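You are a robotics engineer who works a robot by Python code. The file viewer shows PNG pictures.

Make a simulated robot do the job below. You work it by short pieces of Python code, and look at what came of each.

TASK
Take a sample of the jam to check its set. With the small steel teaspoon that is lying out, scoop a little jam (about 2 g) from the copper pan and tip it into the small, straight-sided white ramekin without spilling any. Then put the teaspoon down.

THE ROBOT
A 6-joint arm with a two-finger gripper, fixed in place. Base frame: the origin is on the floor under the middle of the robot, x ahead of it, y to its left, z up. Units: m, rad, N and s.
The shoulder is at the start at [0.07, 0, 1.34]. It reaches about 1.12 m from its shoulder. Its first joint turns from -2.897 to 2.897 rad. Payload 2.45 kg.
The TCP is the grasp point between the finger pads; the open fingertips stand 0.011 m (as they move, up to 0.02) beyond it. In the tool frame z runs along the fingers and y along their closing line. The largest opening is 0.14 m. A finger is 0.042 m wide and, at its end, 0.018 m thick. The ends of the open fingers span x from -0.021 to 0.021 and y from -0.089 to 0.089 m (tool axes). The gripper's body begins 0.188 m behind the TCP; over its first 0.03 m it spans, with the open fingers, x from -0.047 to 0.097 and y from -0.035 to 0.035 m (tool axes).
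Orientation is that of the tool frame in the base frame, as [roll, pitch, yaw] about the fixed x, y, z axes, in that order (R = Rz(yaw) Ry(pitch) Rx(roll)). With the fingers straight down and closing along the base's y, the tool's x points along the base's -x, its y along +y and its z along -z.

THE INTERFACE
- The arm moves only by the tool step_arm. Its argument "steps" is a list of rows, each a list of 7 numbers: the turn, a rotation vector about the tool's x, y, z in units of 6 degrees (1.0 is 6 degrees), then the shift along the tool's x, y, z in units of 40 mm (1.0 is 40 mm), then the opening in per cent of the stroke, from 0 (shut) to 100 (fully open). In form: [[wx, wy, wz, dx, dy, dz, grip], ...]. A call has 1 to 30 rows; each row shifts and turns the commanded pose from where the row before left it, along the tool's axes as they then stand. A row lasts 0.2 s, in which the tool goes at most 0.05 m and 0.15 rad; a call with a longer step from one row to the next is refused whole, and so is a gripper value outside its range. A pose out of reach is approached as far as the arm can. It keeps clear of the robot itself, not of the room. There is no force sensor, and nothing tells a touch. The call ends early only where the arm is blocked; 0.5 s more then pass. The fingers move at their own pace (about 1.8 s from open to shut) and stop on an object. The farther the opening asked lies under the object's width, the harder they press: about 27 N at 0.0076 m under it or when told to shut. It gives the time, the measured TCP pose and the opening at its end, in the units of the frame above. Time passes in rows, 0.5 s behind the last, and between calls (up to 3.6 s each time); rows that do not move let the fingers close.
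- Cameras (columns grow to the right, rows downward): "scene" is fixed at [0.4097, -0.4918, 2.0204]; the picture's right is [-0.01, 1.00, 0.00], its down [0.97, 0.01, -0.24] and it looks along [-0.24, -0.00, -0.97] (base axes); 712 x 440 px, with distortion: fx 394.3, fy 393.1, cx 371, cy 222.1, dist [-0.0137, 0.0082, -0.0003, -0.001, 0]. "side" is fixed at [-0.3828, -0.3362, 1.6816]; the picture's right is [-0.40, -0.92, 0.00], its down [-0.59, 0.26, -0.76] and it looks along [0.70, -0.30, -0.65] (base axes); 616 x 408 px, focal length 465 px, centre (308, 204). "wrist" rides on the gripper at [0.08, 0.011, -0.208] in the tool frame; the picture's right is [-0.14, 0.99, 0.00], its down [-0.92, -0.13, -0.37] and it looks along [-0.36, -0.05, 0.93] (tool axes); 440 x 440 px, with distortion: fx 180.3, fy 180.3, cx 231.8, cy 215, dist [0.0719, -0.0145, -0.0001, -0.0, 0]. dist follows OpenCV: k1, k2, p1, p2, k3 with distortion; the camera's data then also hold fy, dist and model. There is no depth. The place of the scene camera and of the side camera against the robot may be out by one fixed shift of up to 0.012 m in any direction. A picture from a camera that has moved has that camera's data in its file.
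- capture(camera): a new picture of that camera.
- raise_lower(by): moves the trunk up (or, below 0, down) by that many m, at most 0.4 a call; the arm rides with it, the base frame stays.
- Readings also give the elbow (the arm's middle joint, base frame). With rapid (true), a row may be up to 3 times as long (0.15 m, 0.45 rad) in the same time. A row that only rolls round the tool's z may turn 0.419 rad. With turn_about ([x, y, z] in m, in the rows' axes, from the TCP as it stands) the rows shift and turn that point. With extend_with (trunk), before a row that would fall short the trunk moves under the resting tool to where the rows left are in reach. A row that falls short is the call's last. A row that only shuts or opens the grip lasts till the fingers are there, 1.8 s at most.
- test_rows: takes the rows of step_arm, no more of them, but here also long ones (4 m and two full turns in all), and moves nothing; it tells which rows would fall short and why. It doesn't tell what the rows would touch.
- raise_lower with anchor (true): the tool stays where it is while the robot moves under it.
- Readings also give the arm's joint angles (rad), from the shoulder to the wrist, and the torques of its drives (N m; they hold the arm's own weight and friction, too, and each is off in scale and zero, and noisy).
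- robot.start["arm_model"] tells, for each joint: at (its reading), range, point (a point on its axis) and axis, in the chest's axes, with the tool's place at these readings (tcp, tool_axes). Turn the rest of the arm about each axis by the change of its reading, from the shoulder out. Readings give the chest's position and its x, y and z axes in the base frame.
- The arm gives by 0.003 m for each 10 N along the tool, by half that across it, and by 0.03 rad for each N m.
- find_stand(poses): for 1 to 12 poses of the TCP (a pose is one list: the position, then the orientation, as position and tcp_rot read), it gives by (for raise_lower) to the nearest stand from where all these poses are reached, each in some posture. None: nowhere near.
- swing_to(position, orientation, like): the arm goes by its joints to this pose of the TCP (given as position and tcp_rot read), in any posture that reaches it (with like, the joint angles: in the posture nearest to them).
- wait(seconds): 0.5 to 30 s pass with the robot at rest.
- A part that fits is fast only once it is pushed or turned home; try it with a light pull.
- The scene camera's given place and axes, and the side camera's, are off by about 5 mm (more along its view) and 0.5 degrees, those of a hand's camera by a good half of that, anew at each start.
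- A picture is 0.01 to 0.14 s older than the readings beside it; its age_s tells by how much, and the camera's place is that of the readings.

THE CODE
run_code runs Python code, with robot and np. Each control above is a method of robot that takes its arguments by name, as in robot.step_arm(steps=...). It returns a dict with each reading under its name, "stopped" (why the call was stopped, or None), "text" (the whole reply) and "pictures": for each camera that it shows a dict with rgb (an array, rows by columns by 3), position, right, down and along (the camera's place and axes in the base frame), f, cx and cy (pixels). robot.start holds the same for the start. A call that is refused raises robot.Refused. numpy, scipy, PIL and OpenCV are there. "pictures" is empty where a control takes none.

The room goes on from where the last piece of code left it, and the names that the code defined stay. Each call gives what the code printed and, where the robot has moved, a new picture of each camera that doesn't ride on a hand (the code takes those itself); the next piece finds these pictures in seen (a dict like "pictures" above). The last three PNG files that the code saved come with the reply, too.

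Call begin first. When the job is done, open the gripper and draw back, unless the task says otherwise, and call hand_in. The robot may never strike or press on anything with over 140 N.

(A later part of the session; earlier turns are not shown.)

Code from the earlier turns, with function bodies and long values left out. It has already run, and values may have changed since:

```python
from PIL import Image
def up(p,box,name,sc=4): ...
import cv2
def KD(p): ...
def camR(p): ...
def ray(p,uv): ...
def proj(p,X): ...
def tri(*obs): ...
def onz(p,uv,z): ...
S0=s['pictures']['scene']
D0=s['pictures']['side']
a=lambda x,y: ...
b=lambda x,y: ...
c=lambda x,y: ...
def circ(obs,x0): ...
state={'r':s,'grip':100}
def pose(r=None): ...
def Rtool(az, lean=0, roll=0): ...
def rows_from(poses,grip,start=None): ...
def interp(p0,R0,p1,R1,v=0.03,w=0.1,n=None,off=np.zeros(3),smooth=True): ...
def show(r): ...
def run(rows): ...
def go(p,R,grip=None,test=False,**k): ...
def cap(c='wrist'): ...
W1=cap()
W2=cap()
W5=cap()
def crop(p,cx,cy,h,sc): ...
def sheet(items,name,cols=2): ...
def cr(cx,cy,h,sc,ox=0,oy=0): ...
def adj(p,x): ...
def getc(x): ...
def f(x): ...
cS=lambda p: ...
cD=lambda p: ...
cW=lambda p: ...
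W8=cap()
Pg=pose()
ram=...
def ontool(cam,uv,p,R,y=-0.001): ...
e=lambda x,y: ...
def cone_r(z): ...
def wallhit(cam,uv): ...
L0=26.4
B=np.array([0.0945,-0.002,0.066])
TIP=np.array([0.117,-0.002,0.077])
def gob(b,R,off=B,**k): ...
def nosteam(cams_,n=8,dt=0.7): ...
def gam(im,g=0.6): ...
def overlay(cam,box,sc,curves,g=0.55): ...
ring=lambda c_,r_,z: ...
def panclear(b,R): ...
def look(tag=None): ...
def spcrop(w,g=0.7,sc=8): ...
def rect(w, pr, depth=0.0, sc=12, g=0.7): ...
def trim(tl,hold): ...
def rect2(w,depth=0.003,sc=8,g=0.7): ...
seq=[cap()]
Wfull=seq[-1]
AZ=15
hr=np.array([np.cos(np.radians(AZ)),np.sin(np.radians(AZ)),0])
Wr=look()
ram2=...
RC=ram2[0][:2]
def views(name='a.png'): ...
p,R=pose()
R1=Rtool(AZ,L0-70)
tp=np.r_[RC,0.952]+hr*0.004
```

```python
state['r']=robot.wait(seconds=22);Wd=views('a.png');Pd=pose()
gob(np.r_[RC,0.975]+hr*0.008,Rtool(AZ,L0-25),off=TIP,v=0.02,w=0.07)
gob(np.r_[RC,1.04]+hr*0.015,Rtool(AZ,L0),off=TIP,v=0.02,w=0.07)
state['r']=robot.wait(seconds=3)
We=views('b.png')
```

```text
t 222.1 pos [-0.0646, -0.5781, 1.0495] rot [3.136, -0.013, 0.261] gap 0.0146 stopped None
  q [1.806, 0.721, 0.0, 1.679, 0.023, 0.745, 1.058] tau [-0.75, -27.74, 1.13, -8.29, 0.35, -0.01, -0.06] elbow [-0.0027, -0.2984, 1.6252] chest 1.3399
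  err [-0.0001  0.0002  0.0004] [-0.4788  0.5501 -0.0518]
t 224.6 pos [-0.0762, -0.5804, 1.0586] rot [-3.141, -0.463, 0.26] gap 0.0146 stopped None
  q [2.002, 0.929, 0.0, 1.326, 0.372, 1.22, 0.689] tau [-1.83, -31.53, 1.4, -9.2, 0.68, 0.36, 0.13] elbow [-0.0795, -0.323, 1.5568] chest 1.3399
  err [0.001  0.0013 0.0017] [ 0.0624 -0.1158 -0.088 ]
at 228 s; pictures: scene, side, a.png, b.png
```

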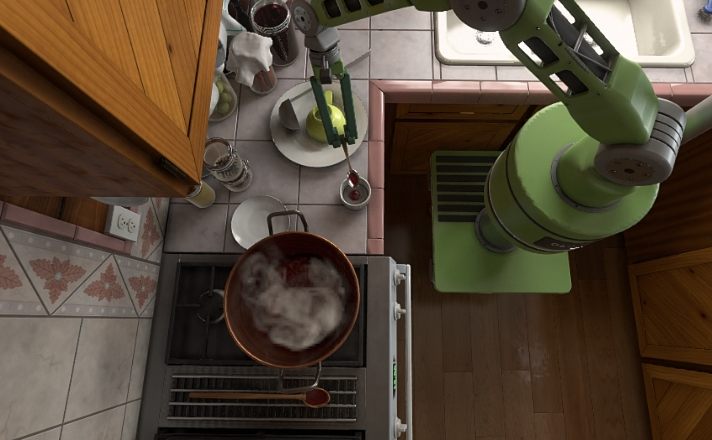

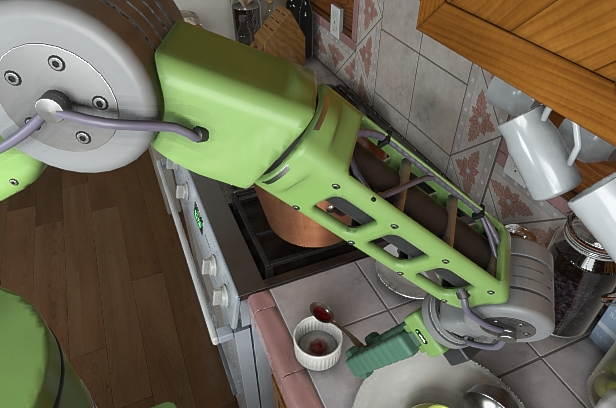

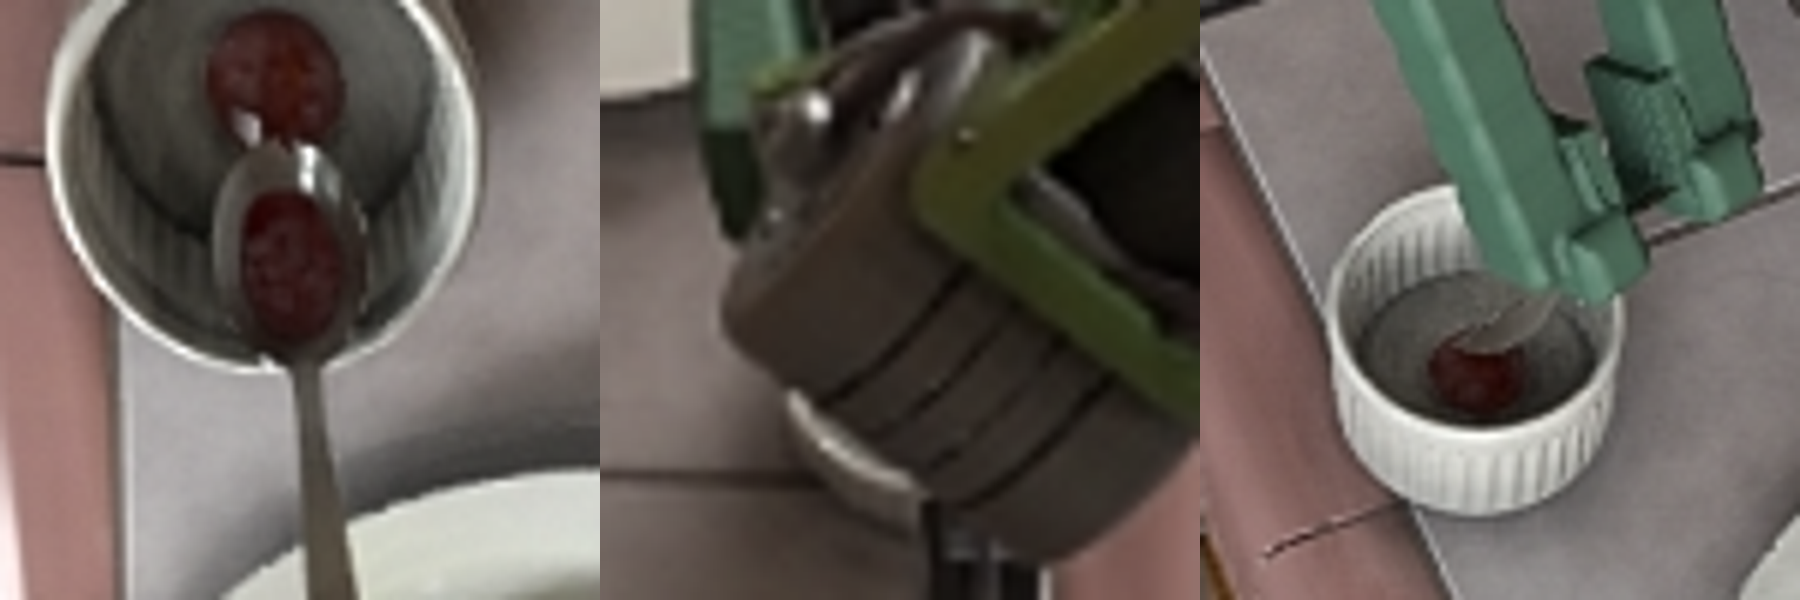

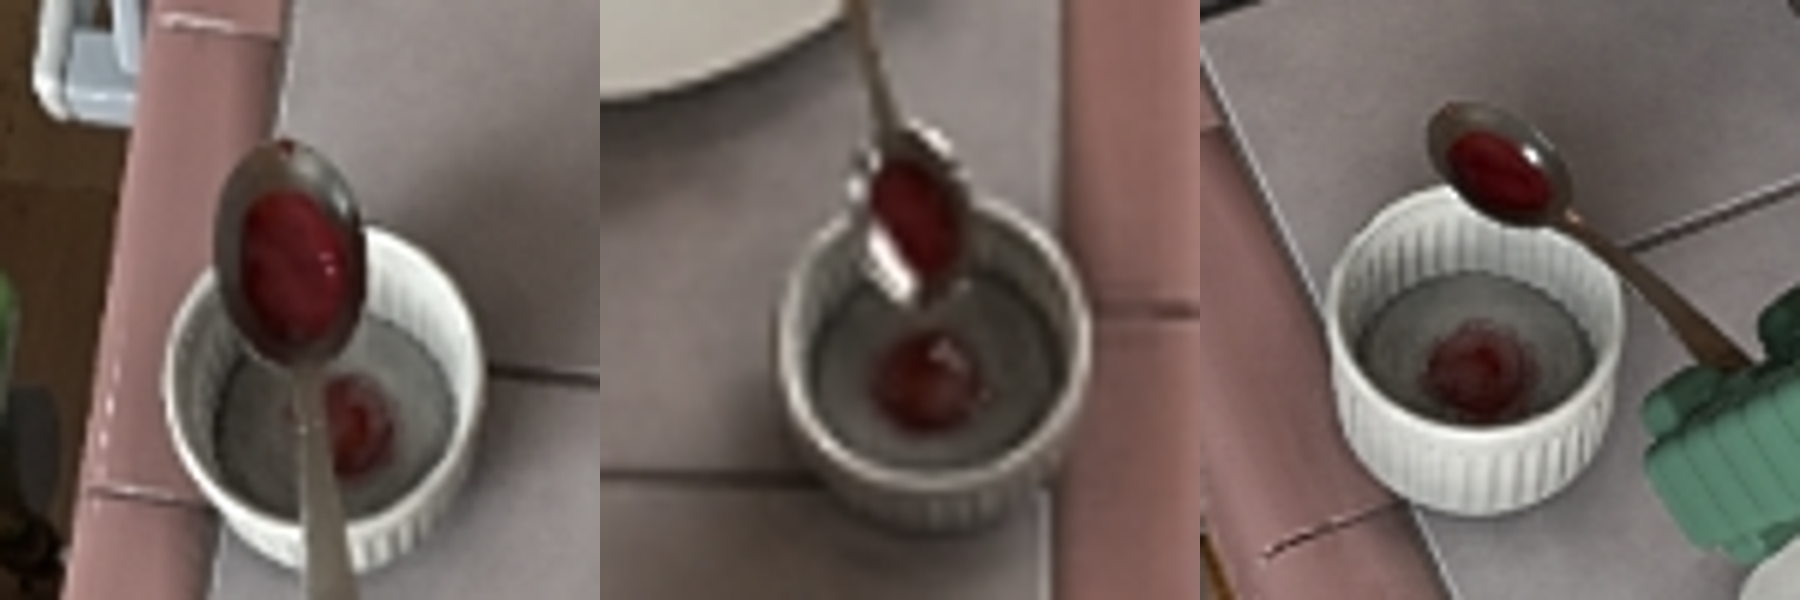

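```python
Wsp=We
gob(np.r_[RC,0.995]+np.array([0.0,-0.062,0]),Rtool(0,L0-8),off=B,v=0.015,w=0.05)
Wm=cap();Dm=cap('side');Sm=cap('scene')
def top(cam,z,ctr,half=0.045,sc=6,g=0.8):
    xs,ys=np.meshgrid(np.arange(half,-half,-.001/sc),np.arange(half,-half,-.001/sc),indexing='ij')
    X=np.stack([ctr[0]+xs,ctr[1]+ys,z+0*xs],-1)
    uv=proj(cam,X.reshape(-1,3)).reshape(*xs.shape,2).astype(np.float32)
    im=cv2.remap(gam(cam['rgb'],g),uv[...,0],uv[...,1],cv2.INTER_CUBIC)
    for k in range(5,90,10): cv2.line(im,(0,k*sc),(8,k*sc),(255,255,0),1);cv2.line(im,(k*sc,0),(k*sc,8),(255,255,0),1)
    return Image.fromarray(im)
tp_=[top(cW(Wd),0.921,RC),top(cW(Wm),0.921,RC),top(cD(Dm),0.921,RC),top(cS(Sm),0.921,RC)]
sheet(tp_,'a.png',2)
for t_ in tp_:
    a_=np.array(t_).astype(float);red=(a_[...,0]-a_[...,1])/(a_[...,0]+a_[...,1]+1)
    m=(red>0.15);m[:130]=0;m[-130:]=0;m[:,:130]=0;m[:,-130:]=0
    print('area mm2',m.sum()/36,'dia',2*np.sqrt(m.sum()/36/np.pi))
sheet([rect2(Wfull),rect2(We),rect2(Wm)],'b.png',3)
up(Wm,None,'c.png',2)
```

```text
t 230.2 pos [-0.0679, -0.6132, 1.0273] rot [-3.138, -0.328, -0.004] gap 0.0146 stopped None
  q [1.946, 0.908, 0.0, 1.419, 0.37, 0.976, 0.967] tau [-1.39, -31.24, 1.36, -8.64, 0.74, 0.22, 0.1] elbow [-0.0595, -0.3269, 1.5655] chest 1.3399
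  err [ 0.0006 -0.0015 -0.0005] [ 0.1943 -0.3934 -0.1635]
area mm2 576.6111111111111 dia 27.095462140372277
area mm2 706.0277777777778 dia 29.98236959194781
area mm2 686.7777777777778 dia 29.570806974311754
area mm2 693.0277777777778 dia 29.705056341750968
at 231 s; pictures: scene, side, a.png, b.png, c.png
```

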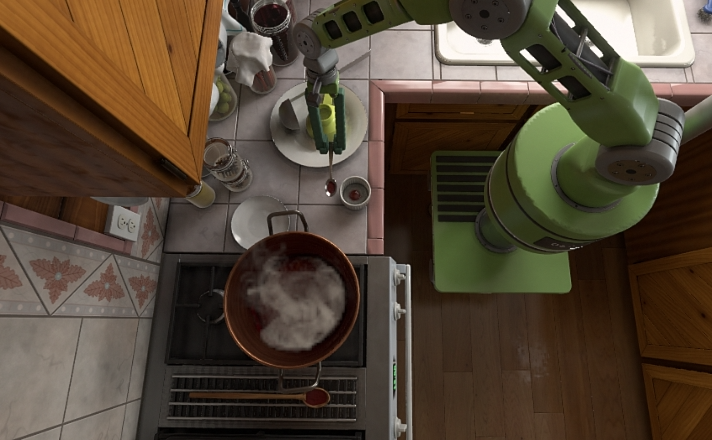

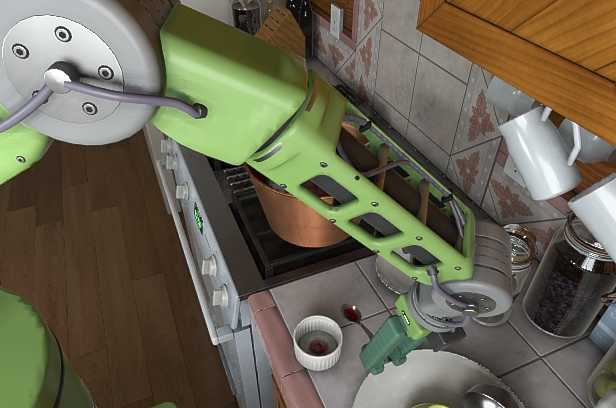

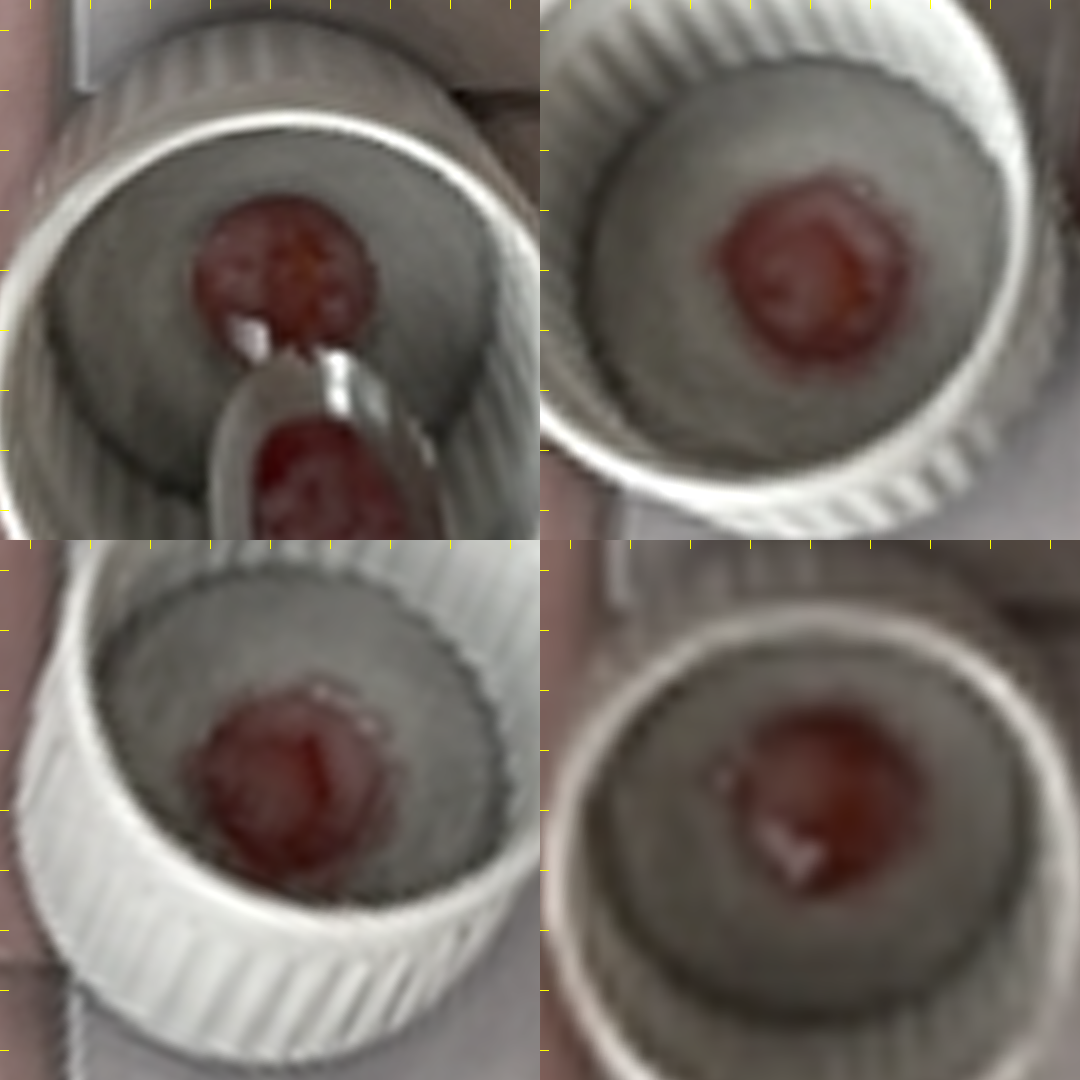

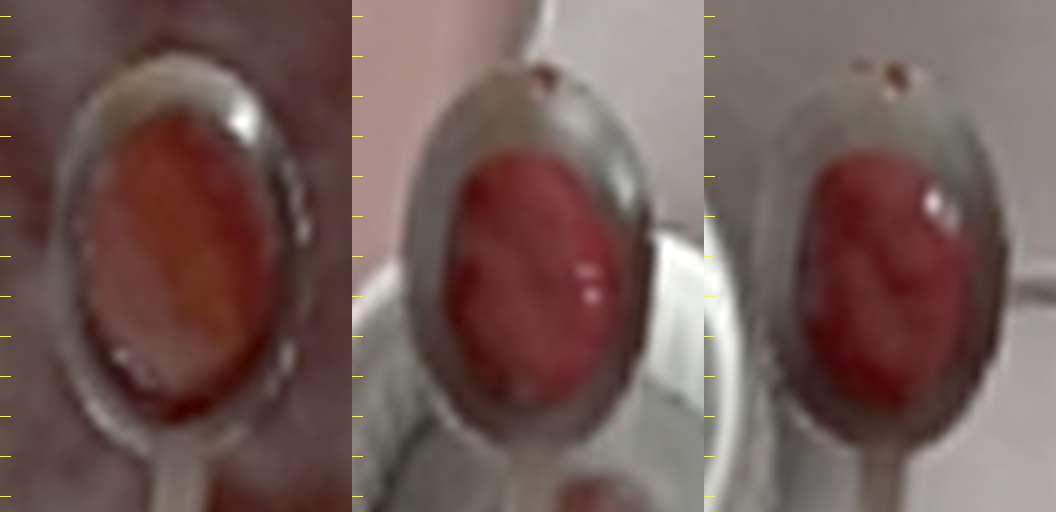

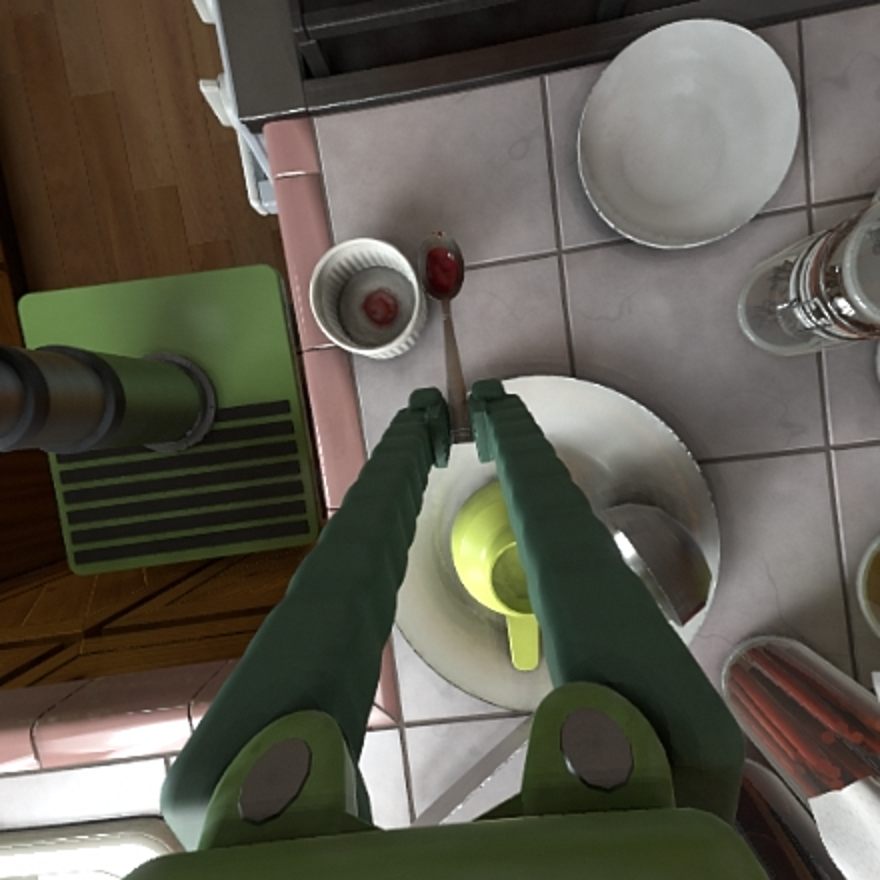

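```python
pg,Rg=Pg
go(np.array([0.0,-0.73,1.02]),Rg,v=0.02,w=0.06)
go(pg+[0,0,0.03],Rg,v=0.02)
go(pg+[0,0,0.008],Rg,v=0.008)
Wa=cap()
sheet([crop(W8,230,175,70,5),crop(Wa,230,175,70,5)],'a.png')
```

```text
t 233.8 pos [-0.0005, -0.7293, 1.0208] rot [3.133, -0.453, -0.531] gap 0.0146 stopped None
  q [1.855, 0.993, 0.0, 1.307, 0.62, 0.819, 1.393] tau [-1.43, -34.02, 1.07, -8.86, 0.87, -0.11, -0.06] elbow [-0.0353, -0.3547, 1.5362] chest 1.3399
  err [-0.0005  0.0007  0.0008] [-0.265  -0.0433  0.1292]
t 235.6 pos [0.023, -0.7864, 0.9745] rot [3.139, -0.449, -0.537] gap 0.0146 stopped None
  q [1.799, 1.187, 0.0, 1.021, 0.569, 0.874, 1.524] tau [-1.51, -35.58, 1.2, -9.53, 0.9, -0.14, 0.0] elbow [-0.0214, -0.3891, 1.4574] chest 1.3399
  err [-0.0016  0.0002 -0.002 ] [ 0.118  -0.0034 -0.0648]
t 237.0 pos [0.0256, -0.7855, 0.9557] rot [3.141, -0.45, -0.541] gap 0.0146 stopped None
  q [1.798, 1.218, 0.0, 1.009, 0.579, 0.855, 1.51] tau [-1.18, -36.93, 1.29, -10.11, 0.72, -0.12, 0.07] elbow [-0.0227, -0.3923, 1.4461] chest 1.3399
  err [0.001  0.0011 0.0012] [ 0.1772 -0.1057 -0.2441]
at 238 s; pictures: scene, side, a.png
```

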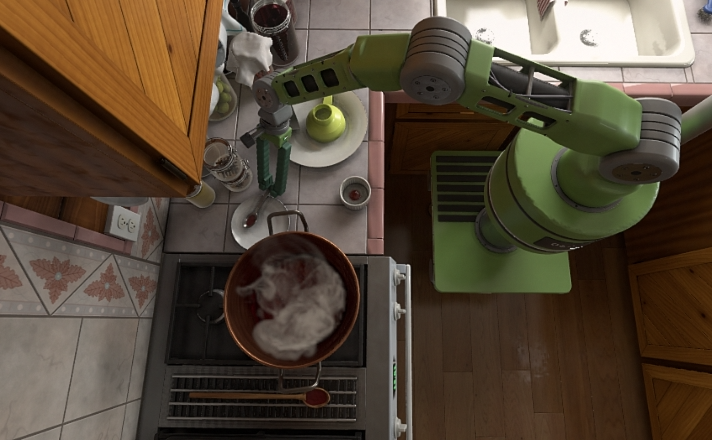

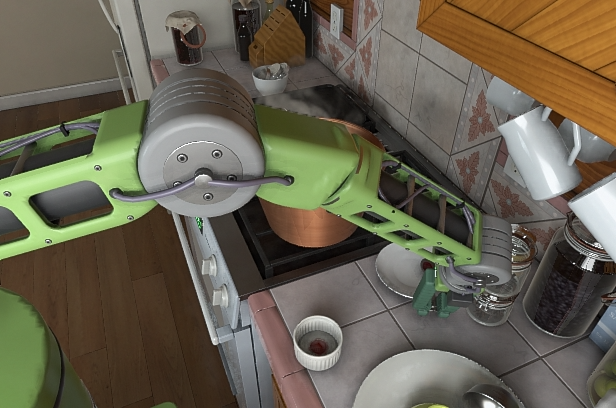

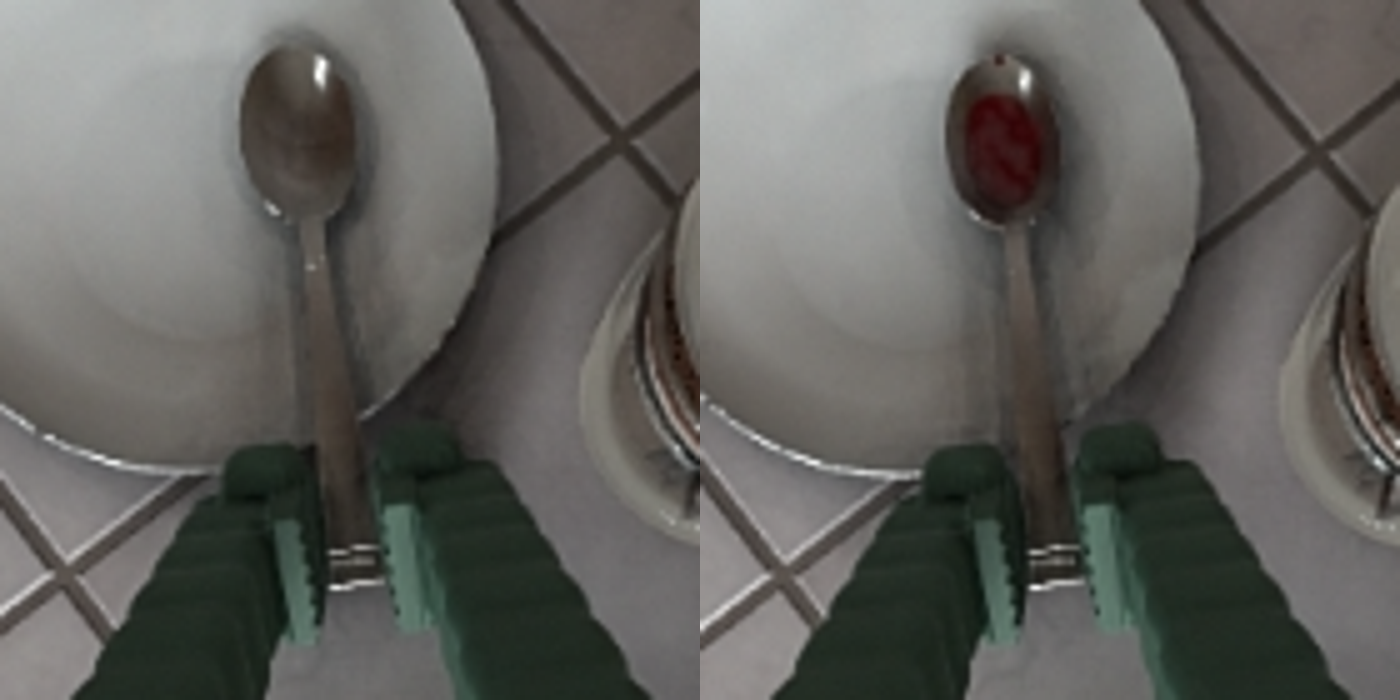

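```python
go(pg+[0,0,0.0015],Rg,v=0.004)
Wa=cap()
run([[0,0,0,0,0,0,12]]*3+[[0,0,0,0,0,0,23]]*3)
Wb2=cap()
sheet([crop(Wa,230,175,70,5),crop(Wb2,230,175,70,5)],'a.png')
```

```text
t 238.6 pos [0.0243, -0.7863, 0.9484] rot [3.128, -0.449, -0.526] gap 0.0146 stopped None
  q [1.796, 1.232, 0.0, 1.002, 0.585, 0.845, 1.494] tau [-1.18, -35.03, 1.72, -9.15, 0.69, -0.14, 0.07] elbow [-0.0185, -0.3976, 1.4392] chest 1.3399
  err [-0.0003  0.0003  0.0004] [-0.3716  0.2844  0.2916]
t 240.5 pos [0.0243, -0.7863, 0.9483] rot [3.131, -0.448, -0.527] gap 0.0323 stopped None
  q [1.796, 1.232, 0.0, 1.002, 0.583, 0.845, 1.496] tau [-1.43, -35.57, 0.81, -9.79, 0.75, -0.01, 0.06] elbow [-0.0192, -0.3965, 1.4389] chest 1.3399
at 241 s; pictures: scene, side, a.png
```

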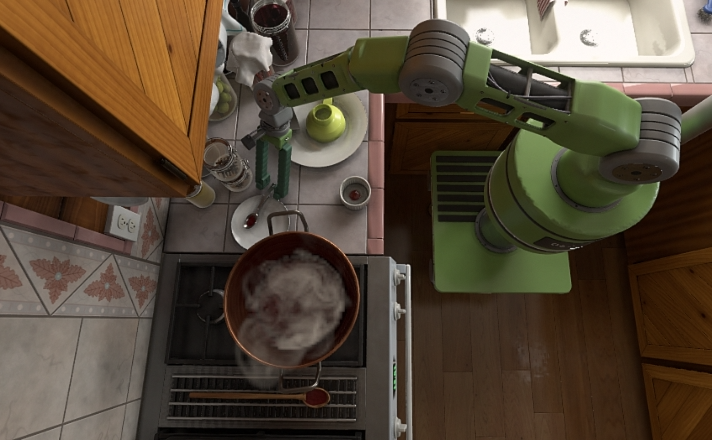

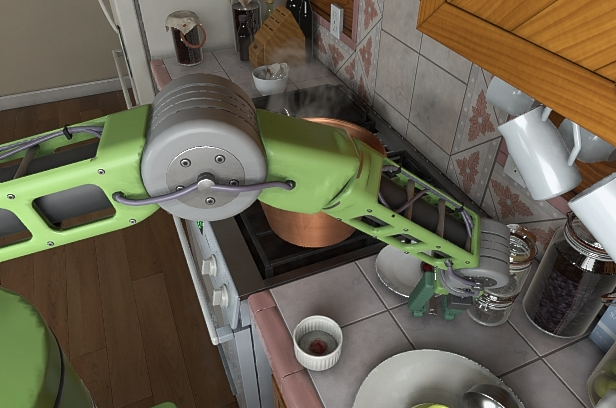

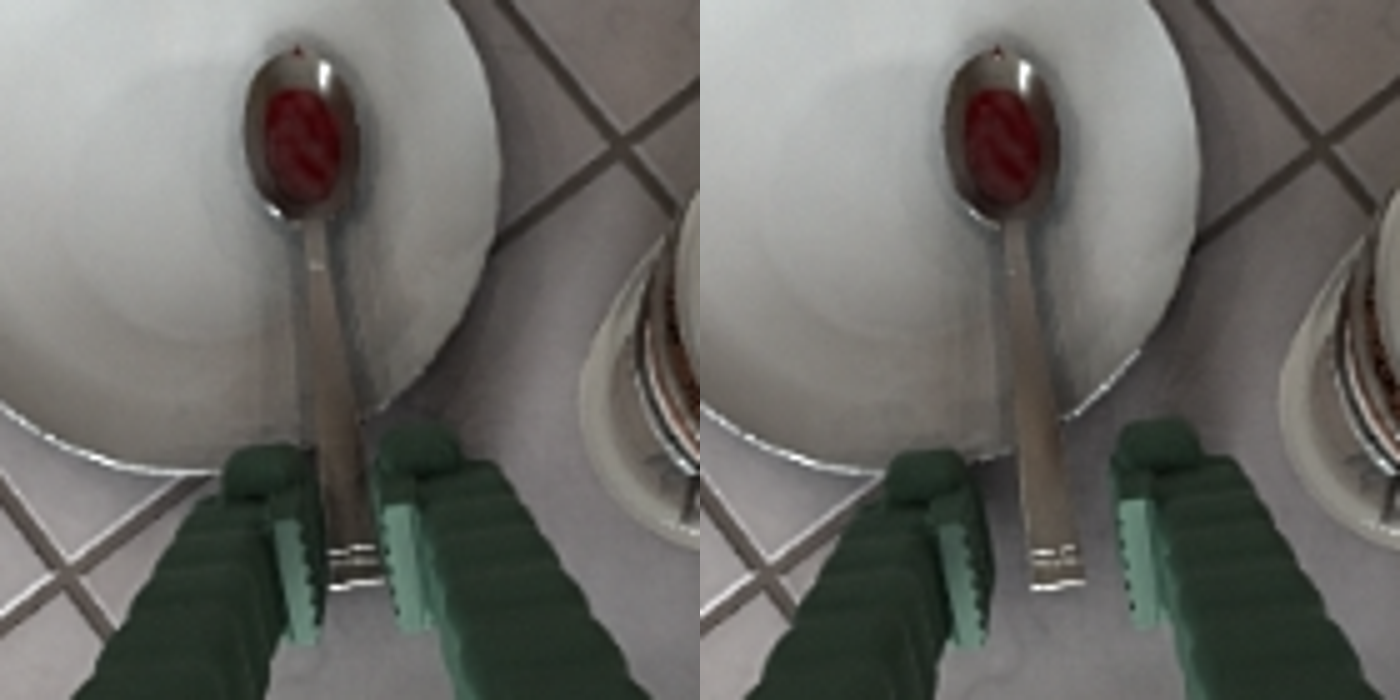

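```python
p,R=pose()
go(p+[-0.005,0.003,0.05],R,v=0.015)
go(np.array([0.0,-0.66,1.08]),R,v=0.03)
go(np.array([0.08,-0.52,1.22]),Rtool(-30,10),v=0.04)
run([[0,0,0,0,0,0,100]])
Wf=cap();up(Wf,None,'a.png',2)
go(np.array([0.30,-0.36,1.33]),Rtool(0,0),v=0.04)
Sf=cap('scene');Df=cap('side')
sheet([Image.fromarray(q_['rgb']).crop((170,60,420,420)).resize((750,1080),Image.BICUBIC) for q_ in (S0,Sf)],'b.png')
sheet([Image.fromarray(q_['rgb']).crop((220,150,616,408)).resize((1188,774),Image.BICUBIC) for q_ in (D0,Df)],'c.png',1)
```

```text
t 242.0 pos [0.0195, -0.7826, 0.9984] rot [3.13, -0.448, -0.527] gap 0.0323 stopped None
  q [1.805, 1.14, 0.0, 1.051, 0.562, 0.883, 1.518] tau [-1.03, -34.21, 0.78, -10.59, 0.67, -0.02, 0.11] elbow [-0.024, -0.3834, 1.4758] chest 1.3399
  err [0.0002 0.0007 0.0001] [-0.0446  0.026  -0.0248]
t 243.9 pos [0.0009, -0.6604, 1.0796] rot [3.131, -0.449, -0.53] gap 0.0323 stopped None
  q [1.88, 0.766, 0.0, 1.592, 0.644, 0.778, 1.332] tau [-1.3, -28.51, 0.81, -9.26, 0.73, 0.06, 0.1] elbow [-0.026, -0.3001, 1.6091] chest 1.3399
  err [ 0.0009 -0.0004 -0.0004] [-0.0289 -0.0495 -0.1719]
t 246.2 pos [0.0786, -0.5233, 1.2221] rot [-3.141, -0.171, -0.523] gap 0.0323 stopped None
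  q [1.648, 0.297, 0.0, 1.888, 0.199, 0.892, 1.895] tau [-0.35, -19.39, 1.21, -10.39, 0.51, -0.15, 0.05] elbow [0.0566, -0.1587, 1.7277] chest 1.3399
  err [-0.0014 -0.0033  0.0021] [0.1301 0.1586 0.0401]
t 247.9 pos [0.0783, -0.5235, 1.2221] rot [-3.139, -0.171, -0.523] gap 0.14 stopped None
  q [1.648, 0.298, 0.0, 1.887, 0.201, 0.894, 1.895] tau [-1.3, -19.17, 1.05, -10.57, 0.5, -0.12, 0.1] elbow [0.0566, -0.1587, 1.7277] chest 1.3399
t 250.7 pos [0.3026, -0.3578, 1.3275] rot [3.139, 0.0, -0.001] gap 0.14 stopped None
  q [0.993, 0.035, 0.0, 1.918, -0.002, 1.185, 2.15] tau [-0.55, -13.79, 0.93, -10.86, 0.2, 0.0, 0.05] elbow [0.0974, -0.0458, 1.7554] chest 1.3399
  err [ 0.0026  0.0022 -0.0025] [-0.1485  0.0001 -0.0573]
at 251 s; pictures: scene, side, a.png, b.png, c.png
```

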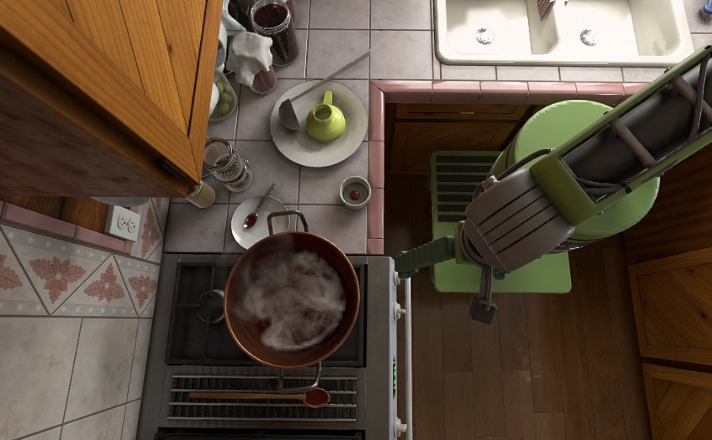

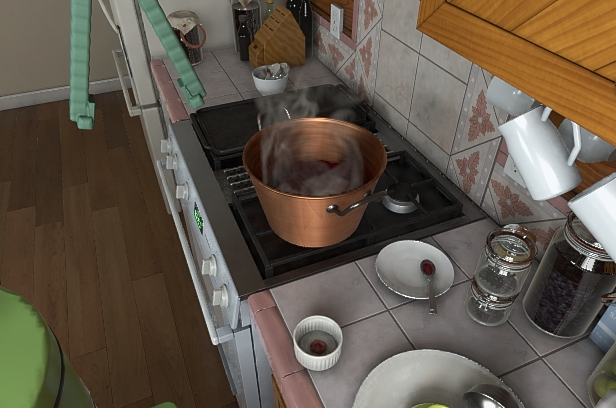

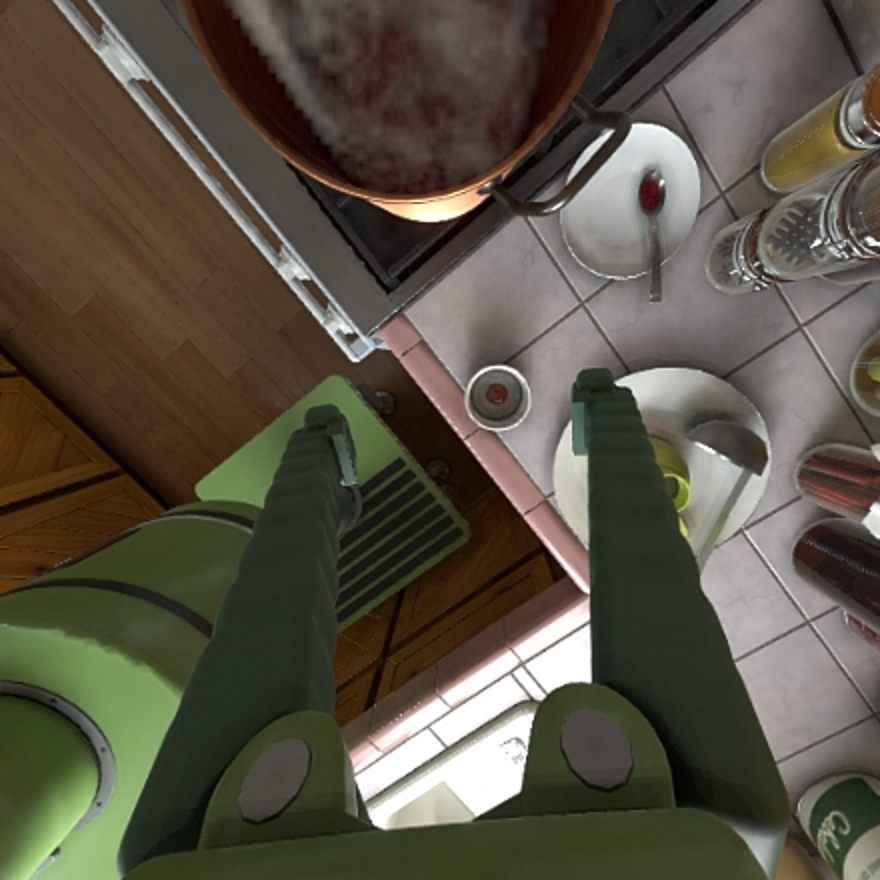

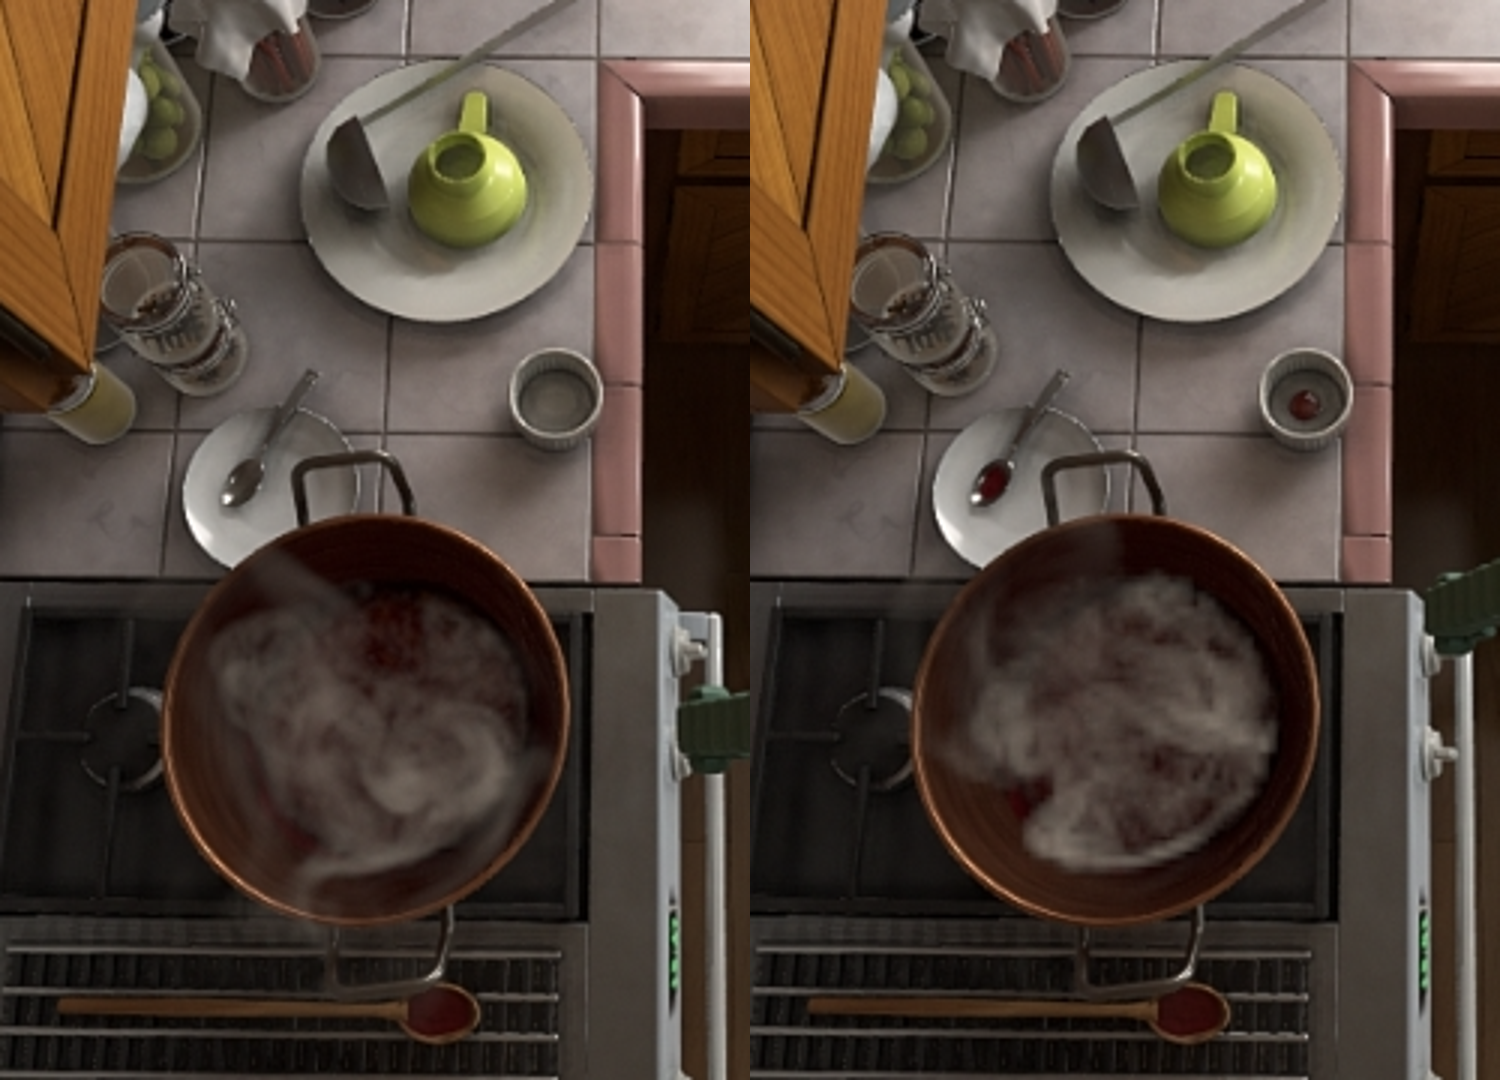

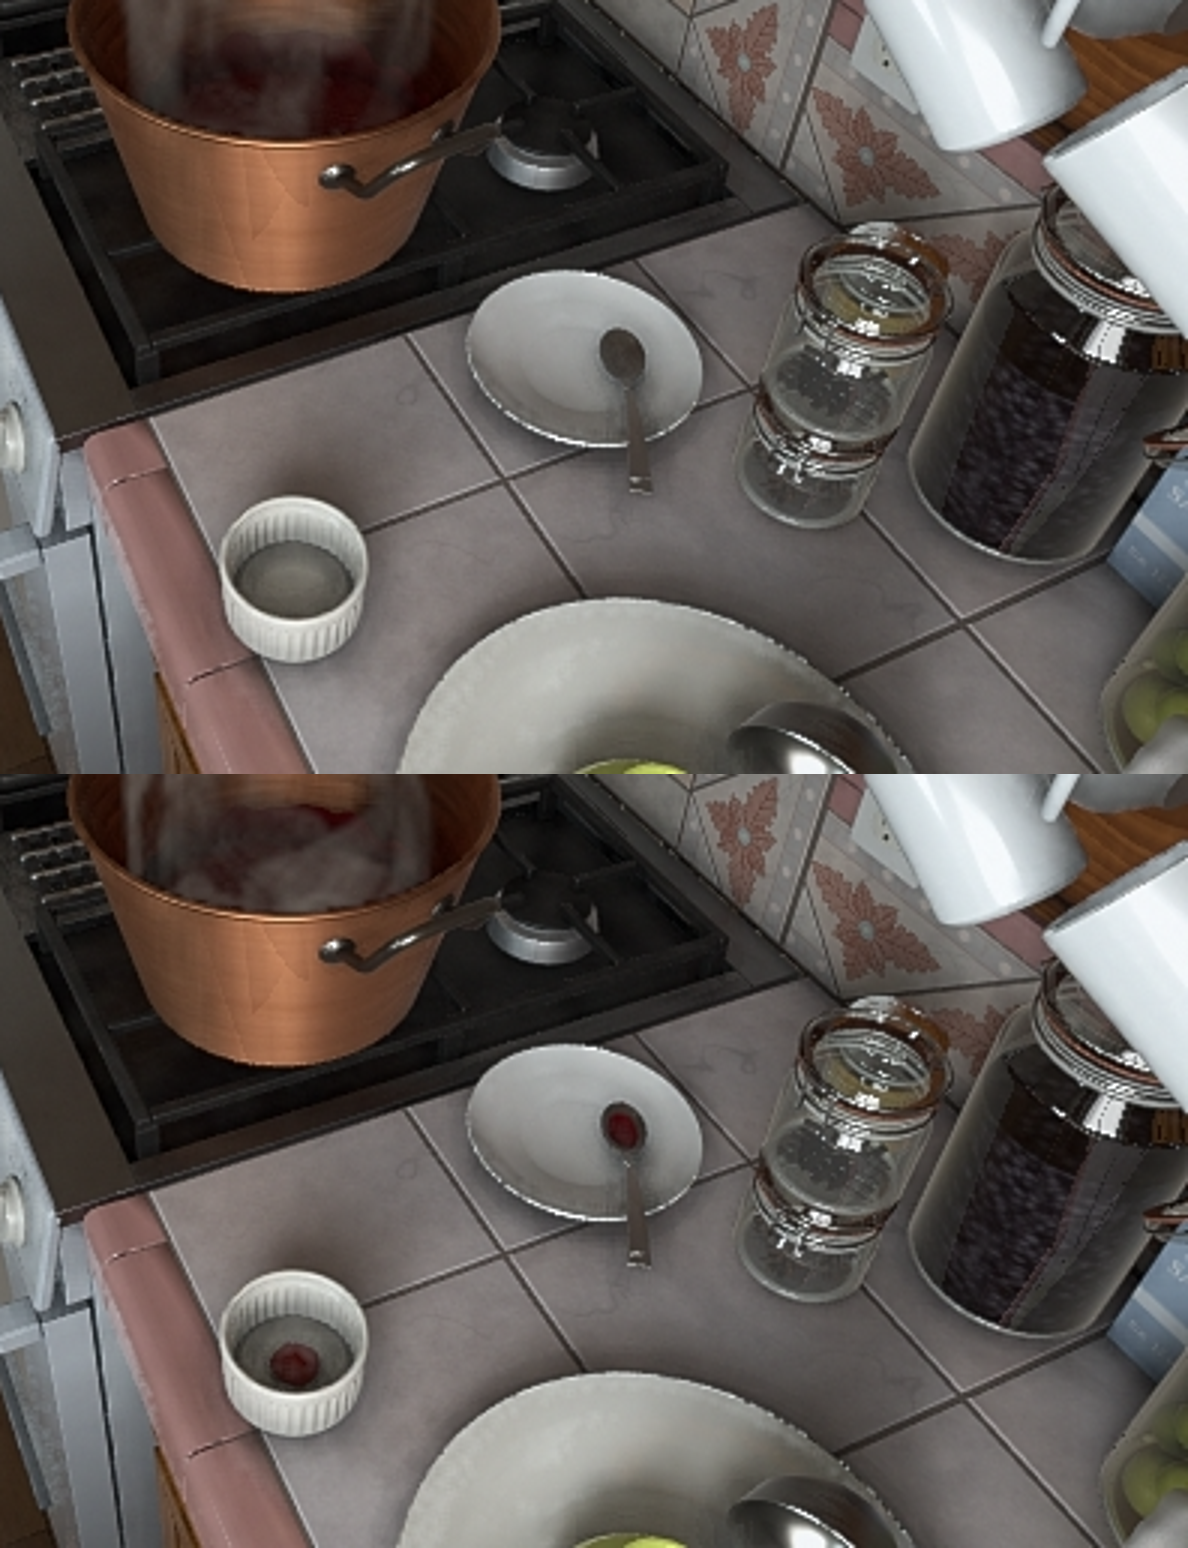

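```python
CAM=np.array([0.08,0.011,-0.208]);PD=np.array([0.042,-0.550,0.921])
def campose(cpos,az,lean):
    R=Rtool(az,lean);p=np.array(cpos)-R@CAM
    tips=p+np.array([[x_,y_,0.02] for x_ in(-.021,.021) for y_ in(-.04,.04)])@R.T
    print('tcp',p,'tips',tips.min(0),tips.max(0),'wrist',p-0.32*R[:,2]);return p,R
p1,R1=campose(PD+[0,0,0.20],-65,-20)
go(p1+[0,0,0.2],Rtool(-50,-10),grip=30,v=0.04,w=0.12)
go(p1,R1,v=0.025)
C1=cap();up(C1,None,'b.png',2)
hv=np.array([np.cos(np.radians(-65)),np.sin(np.radians(-65)),0])
p2,R2=campose(PD+[0,0,0.21]-hv*0.12,-65,8)
go(p2,R2,v=0.025)
C2=cap()
sheet([top(cW(C1),0.921,PD,0.025,14),top(cW(C2),0.921,PD,0.025,14)],'a.png')
print(C1['position']-PD,C2['position']-PD)
```

```text
tcp [-0.0099 -0.4127  0.9529] tips [-0.0573 -0.4413  0.9269] [ 0.0318 -0.3718  0.9413] wrist [ 0.0364 -0.5119  1.2536]
t 254.2 pos [-0.0102, -0.4138, 1.1511] rot [-3.139, 0.173, -0.873] gap 0.0419 stopped None
  q [1.672, 0.319, 0.0, 2.075, -0.159, 0.878, 2.452] tau [-1.8, -18.57, 0.94, -8.9, 0.21, 0.19, 0.13] elbow [0.0526, -0.1668, 1.7186] chest 1.3399
  err [-0.0003 -0.0011 -0.0018] [ 0.0267 -0.1685 -0.0449]
t 257.0 pos [-0.0113, -0.4125, 0.9541] rot [-3.137, 0.35, -1.131] gap 0.0419 stopped None
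  q [1.641, 0.817, 0.0, 1.934, -0.251, 0.717, 2.85] tau [-0.74, -26.22, 1.0, -4.93, 0.14, 0.3, 0.03] elbow [0.044, -0.3305, 1.5968] chest 1.3399
  err [-0.0014  0.0002  0.0012] [ 0.1533 -0.2012  0.1084]
tcp [-0.02   -0.391   0.9139] tips [-0.0639 -0.4293  0.8912] [ 0.0262 -0.3578  0.897 ] wrist [-0.0388 -0.3507  1.2308]
t 258.9 pos [-0.0186, -0.3935, 0.9225] rot [3.134, -0.058, -1.136] gap 0.0419 stopped None
  q [1.819, 0.742, 0.0, 2.3, 0.553, 0.059, 1.906] tau [-1.49, -23.61, 1.25, -3.06, 0.15, 0.02, 0.17] elbow [-0.007, -0.3006, 1.6173] chest 1.3399
  err [ 0.0014 -0.0025  0.0086] [ 4.0575  2.3658 -0.1309]
[-0.0027 -0.0014  0.2017] [-0.0421  0.0913  0.2123]
at 259 s; pictures: scene, side, b.png, a.png
```

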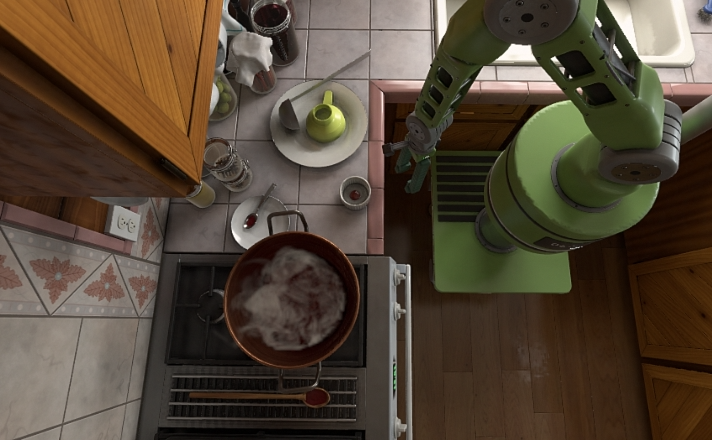

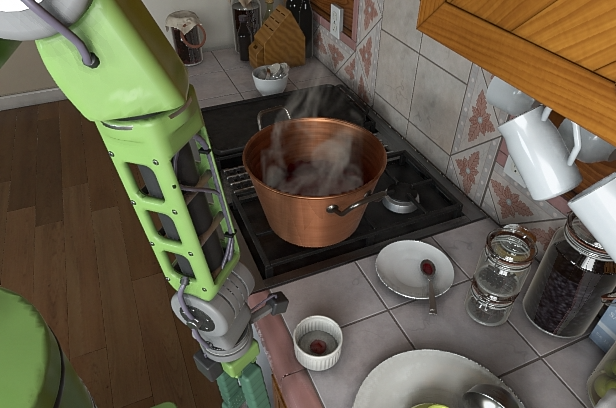

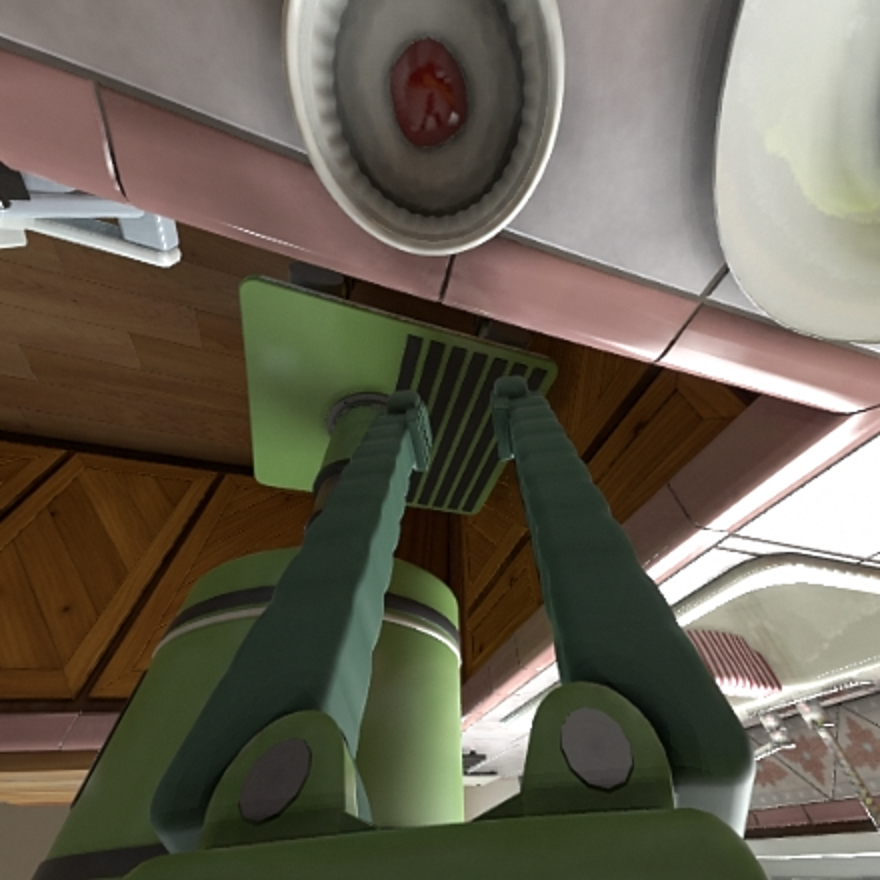

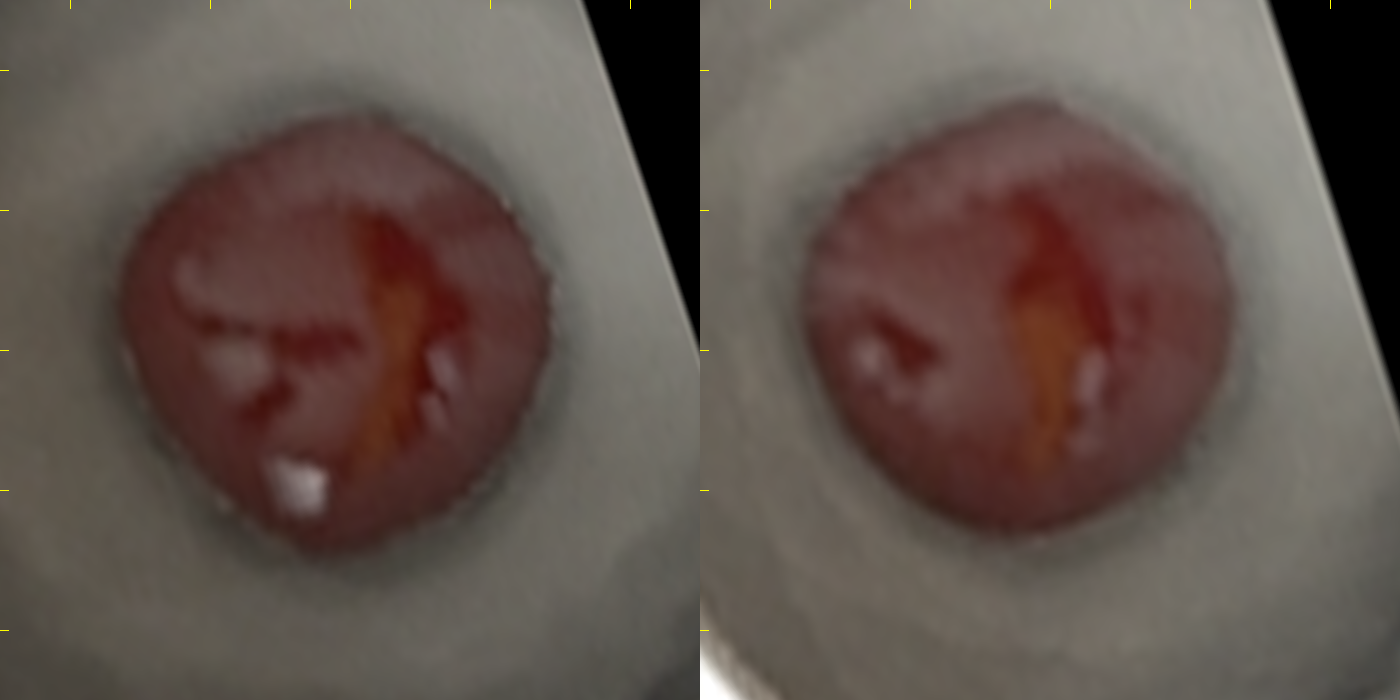

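```python
p,R=pose()
go(p+[0,0,0.22],Rtool(-60,-5),v=0.025,test=True)
go(p+[0,0,0.22],Rtool(-60,-5),v=0.025)
go(np.array([0.28,-0.36,1.33]),Rtool(0,0),grip=100,v=0.04,w=0.12)
state['r']=robot.wait(seconds=2)
```

```text
every row is in reach
t 262.1 pos [-0.0178, -0.3956, 1.1412] rot [-3.14, 0.089, -1.047] gap 0.0419 stopped None
  q [1.749, 0.274, 0.0, 2.175, -0.079, 0.764, 2.499] tau [-1.81, -17.27, 0.79, -8.01, 0.06, -0.18, 0.1] elbow [0.0405, -0.1486, 1.7322] chest 1.3399
  err [ 0.0008 -0.0021 -0.0013] [ 0.1315 -0.029   0.0033]
t 265.3 pos [0.2795, -0.3585, 1.329] rot [-3.14, -0.001, 0.0] gap 0.1395 stopped None
  q [1.042, 0.007, 0.0, 1.944, 0.002, 1.192, 2.1] tau [-0.89, -14.14, 0.8, -10.69, 0.24, -0.18, 0.02] elbow [0.0937, -0.038, 1.7535] chest 1.3399
  err [-0.0005  0.0015 -0.001 ] [ 0.0913 -0.0573  0.    ]
at 267 s; pictures: scene, side
```

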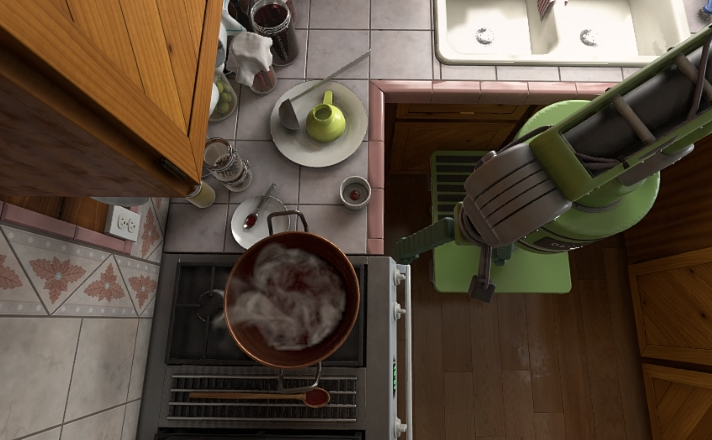

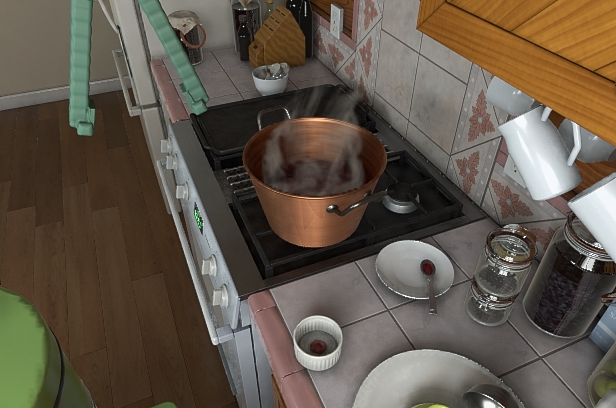

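Request:
hand_in()

```text
Handed in.
```

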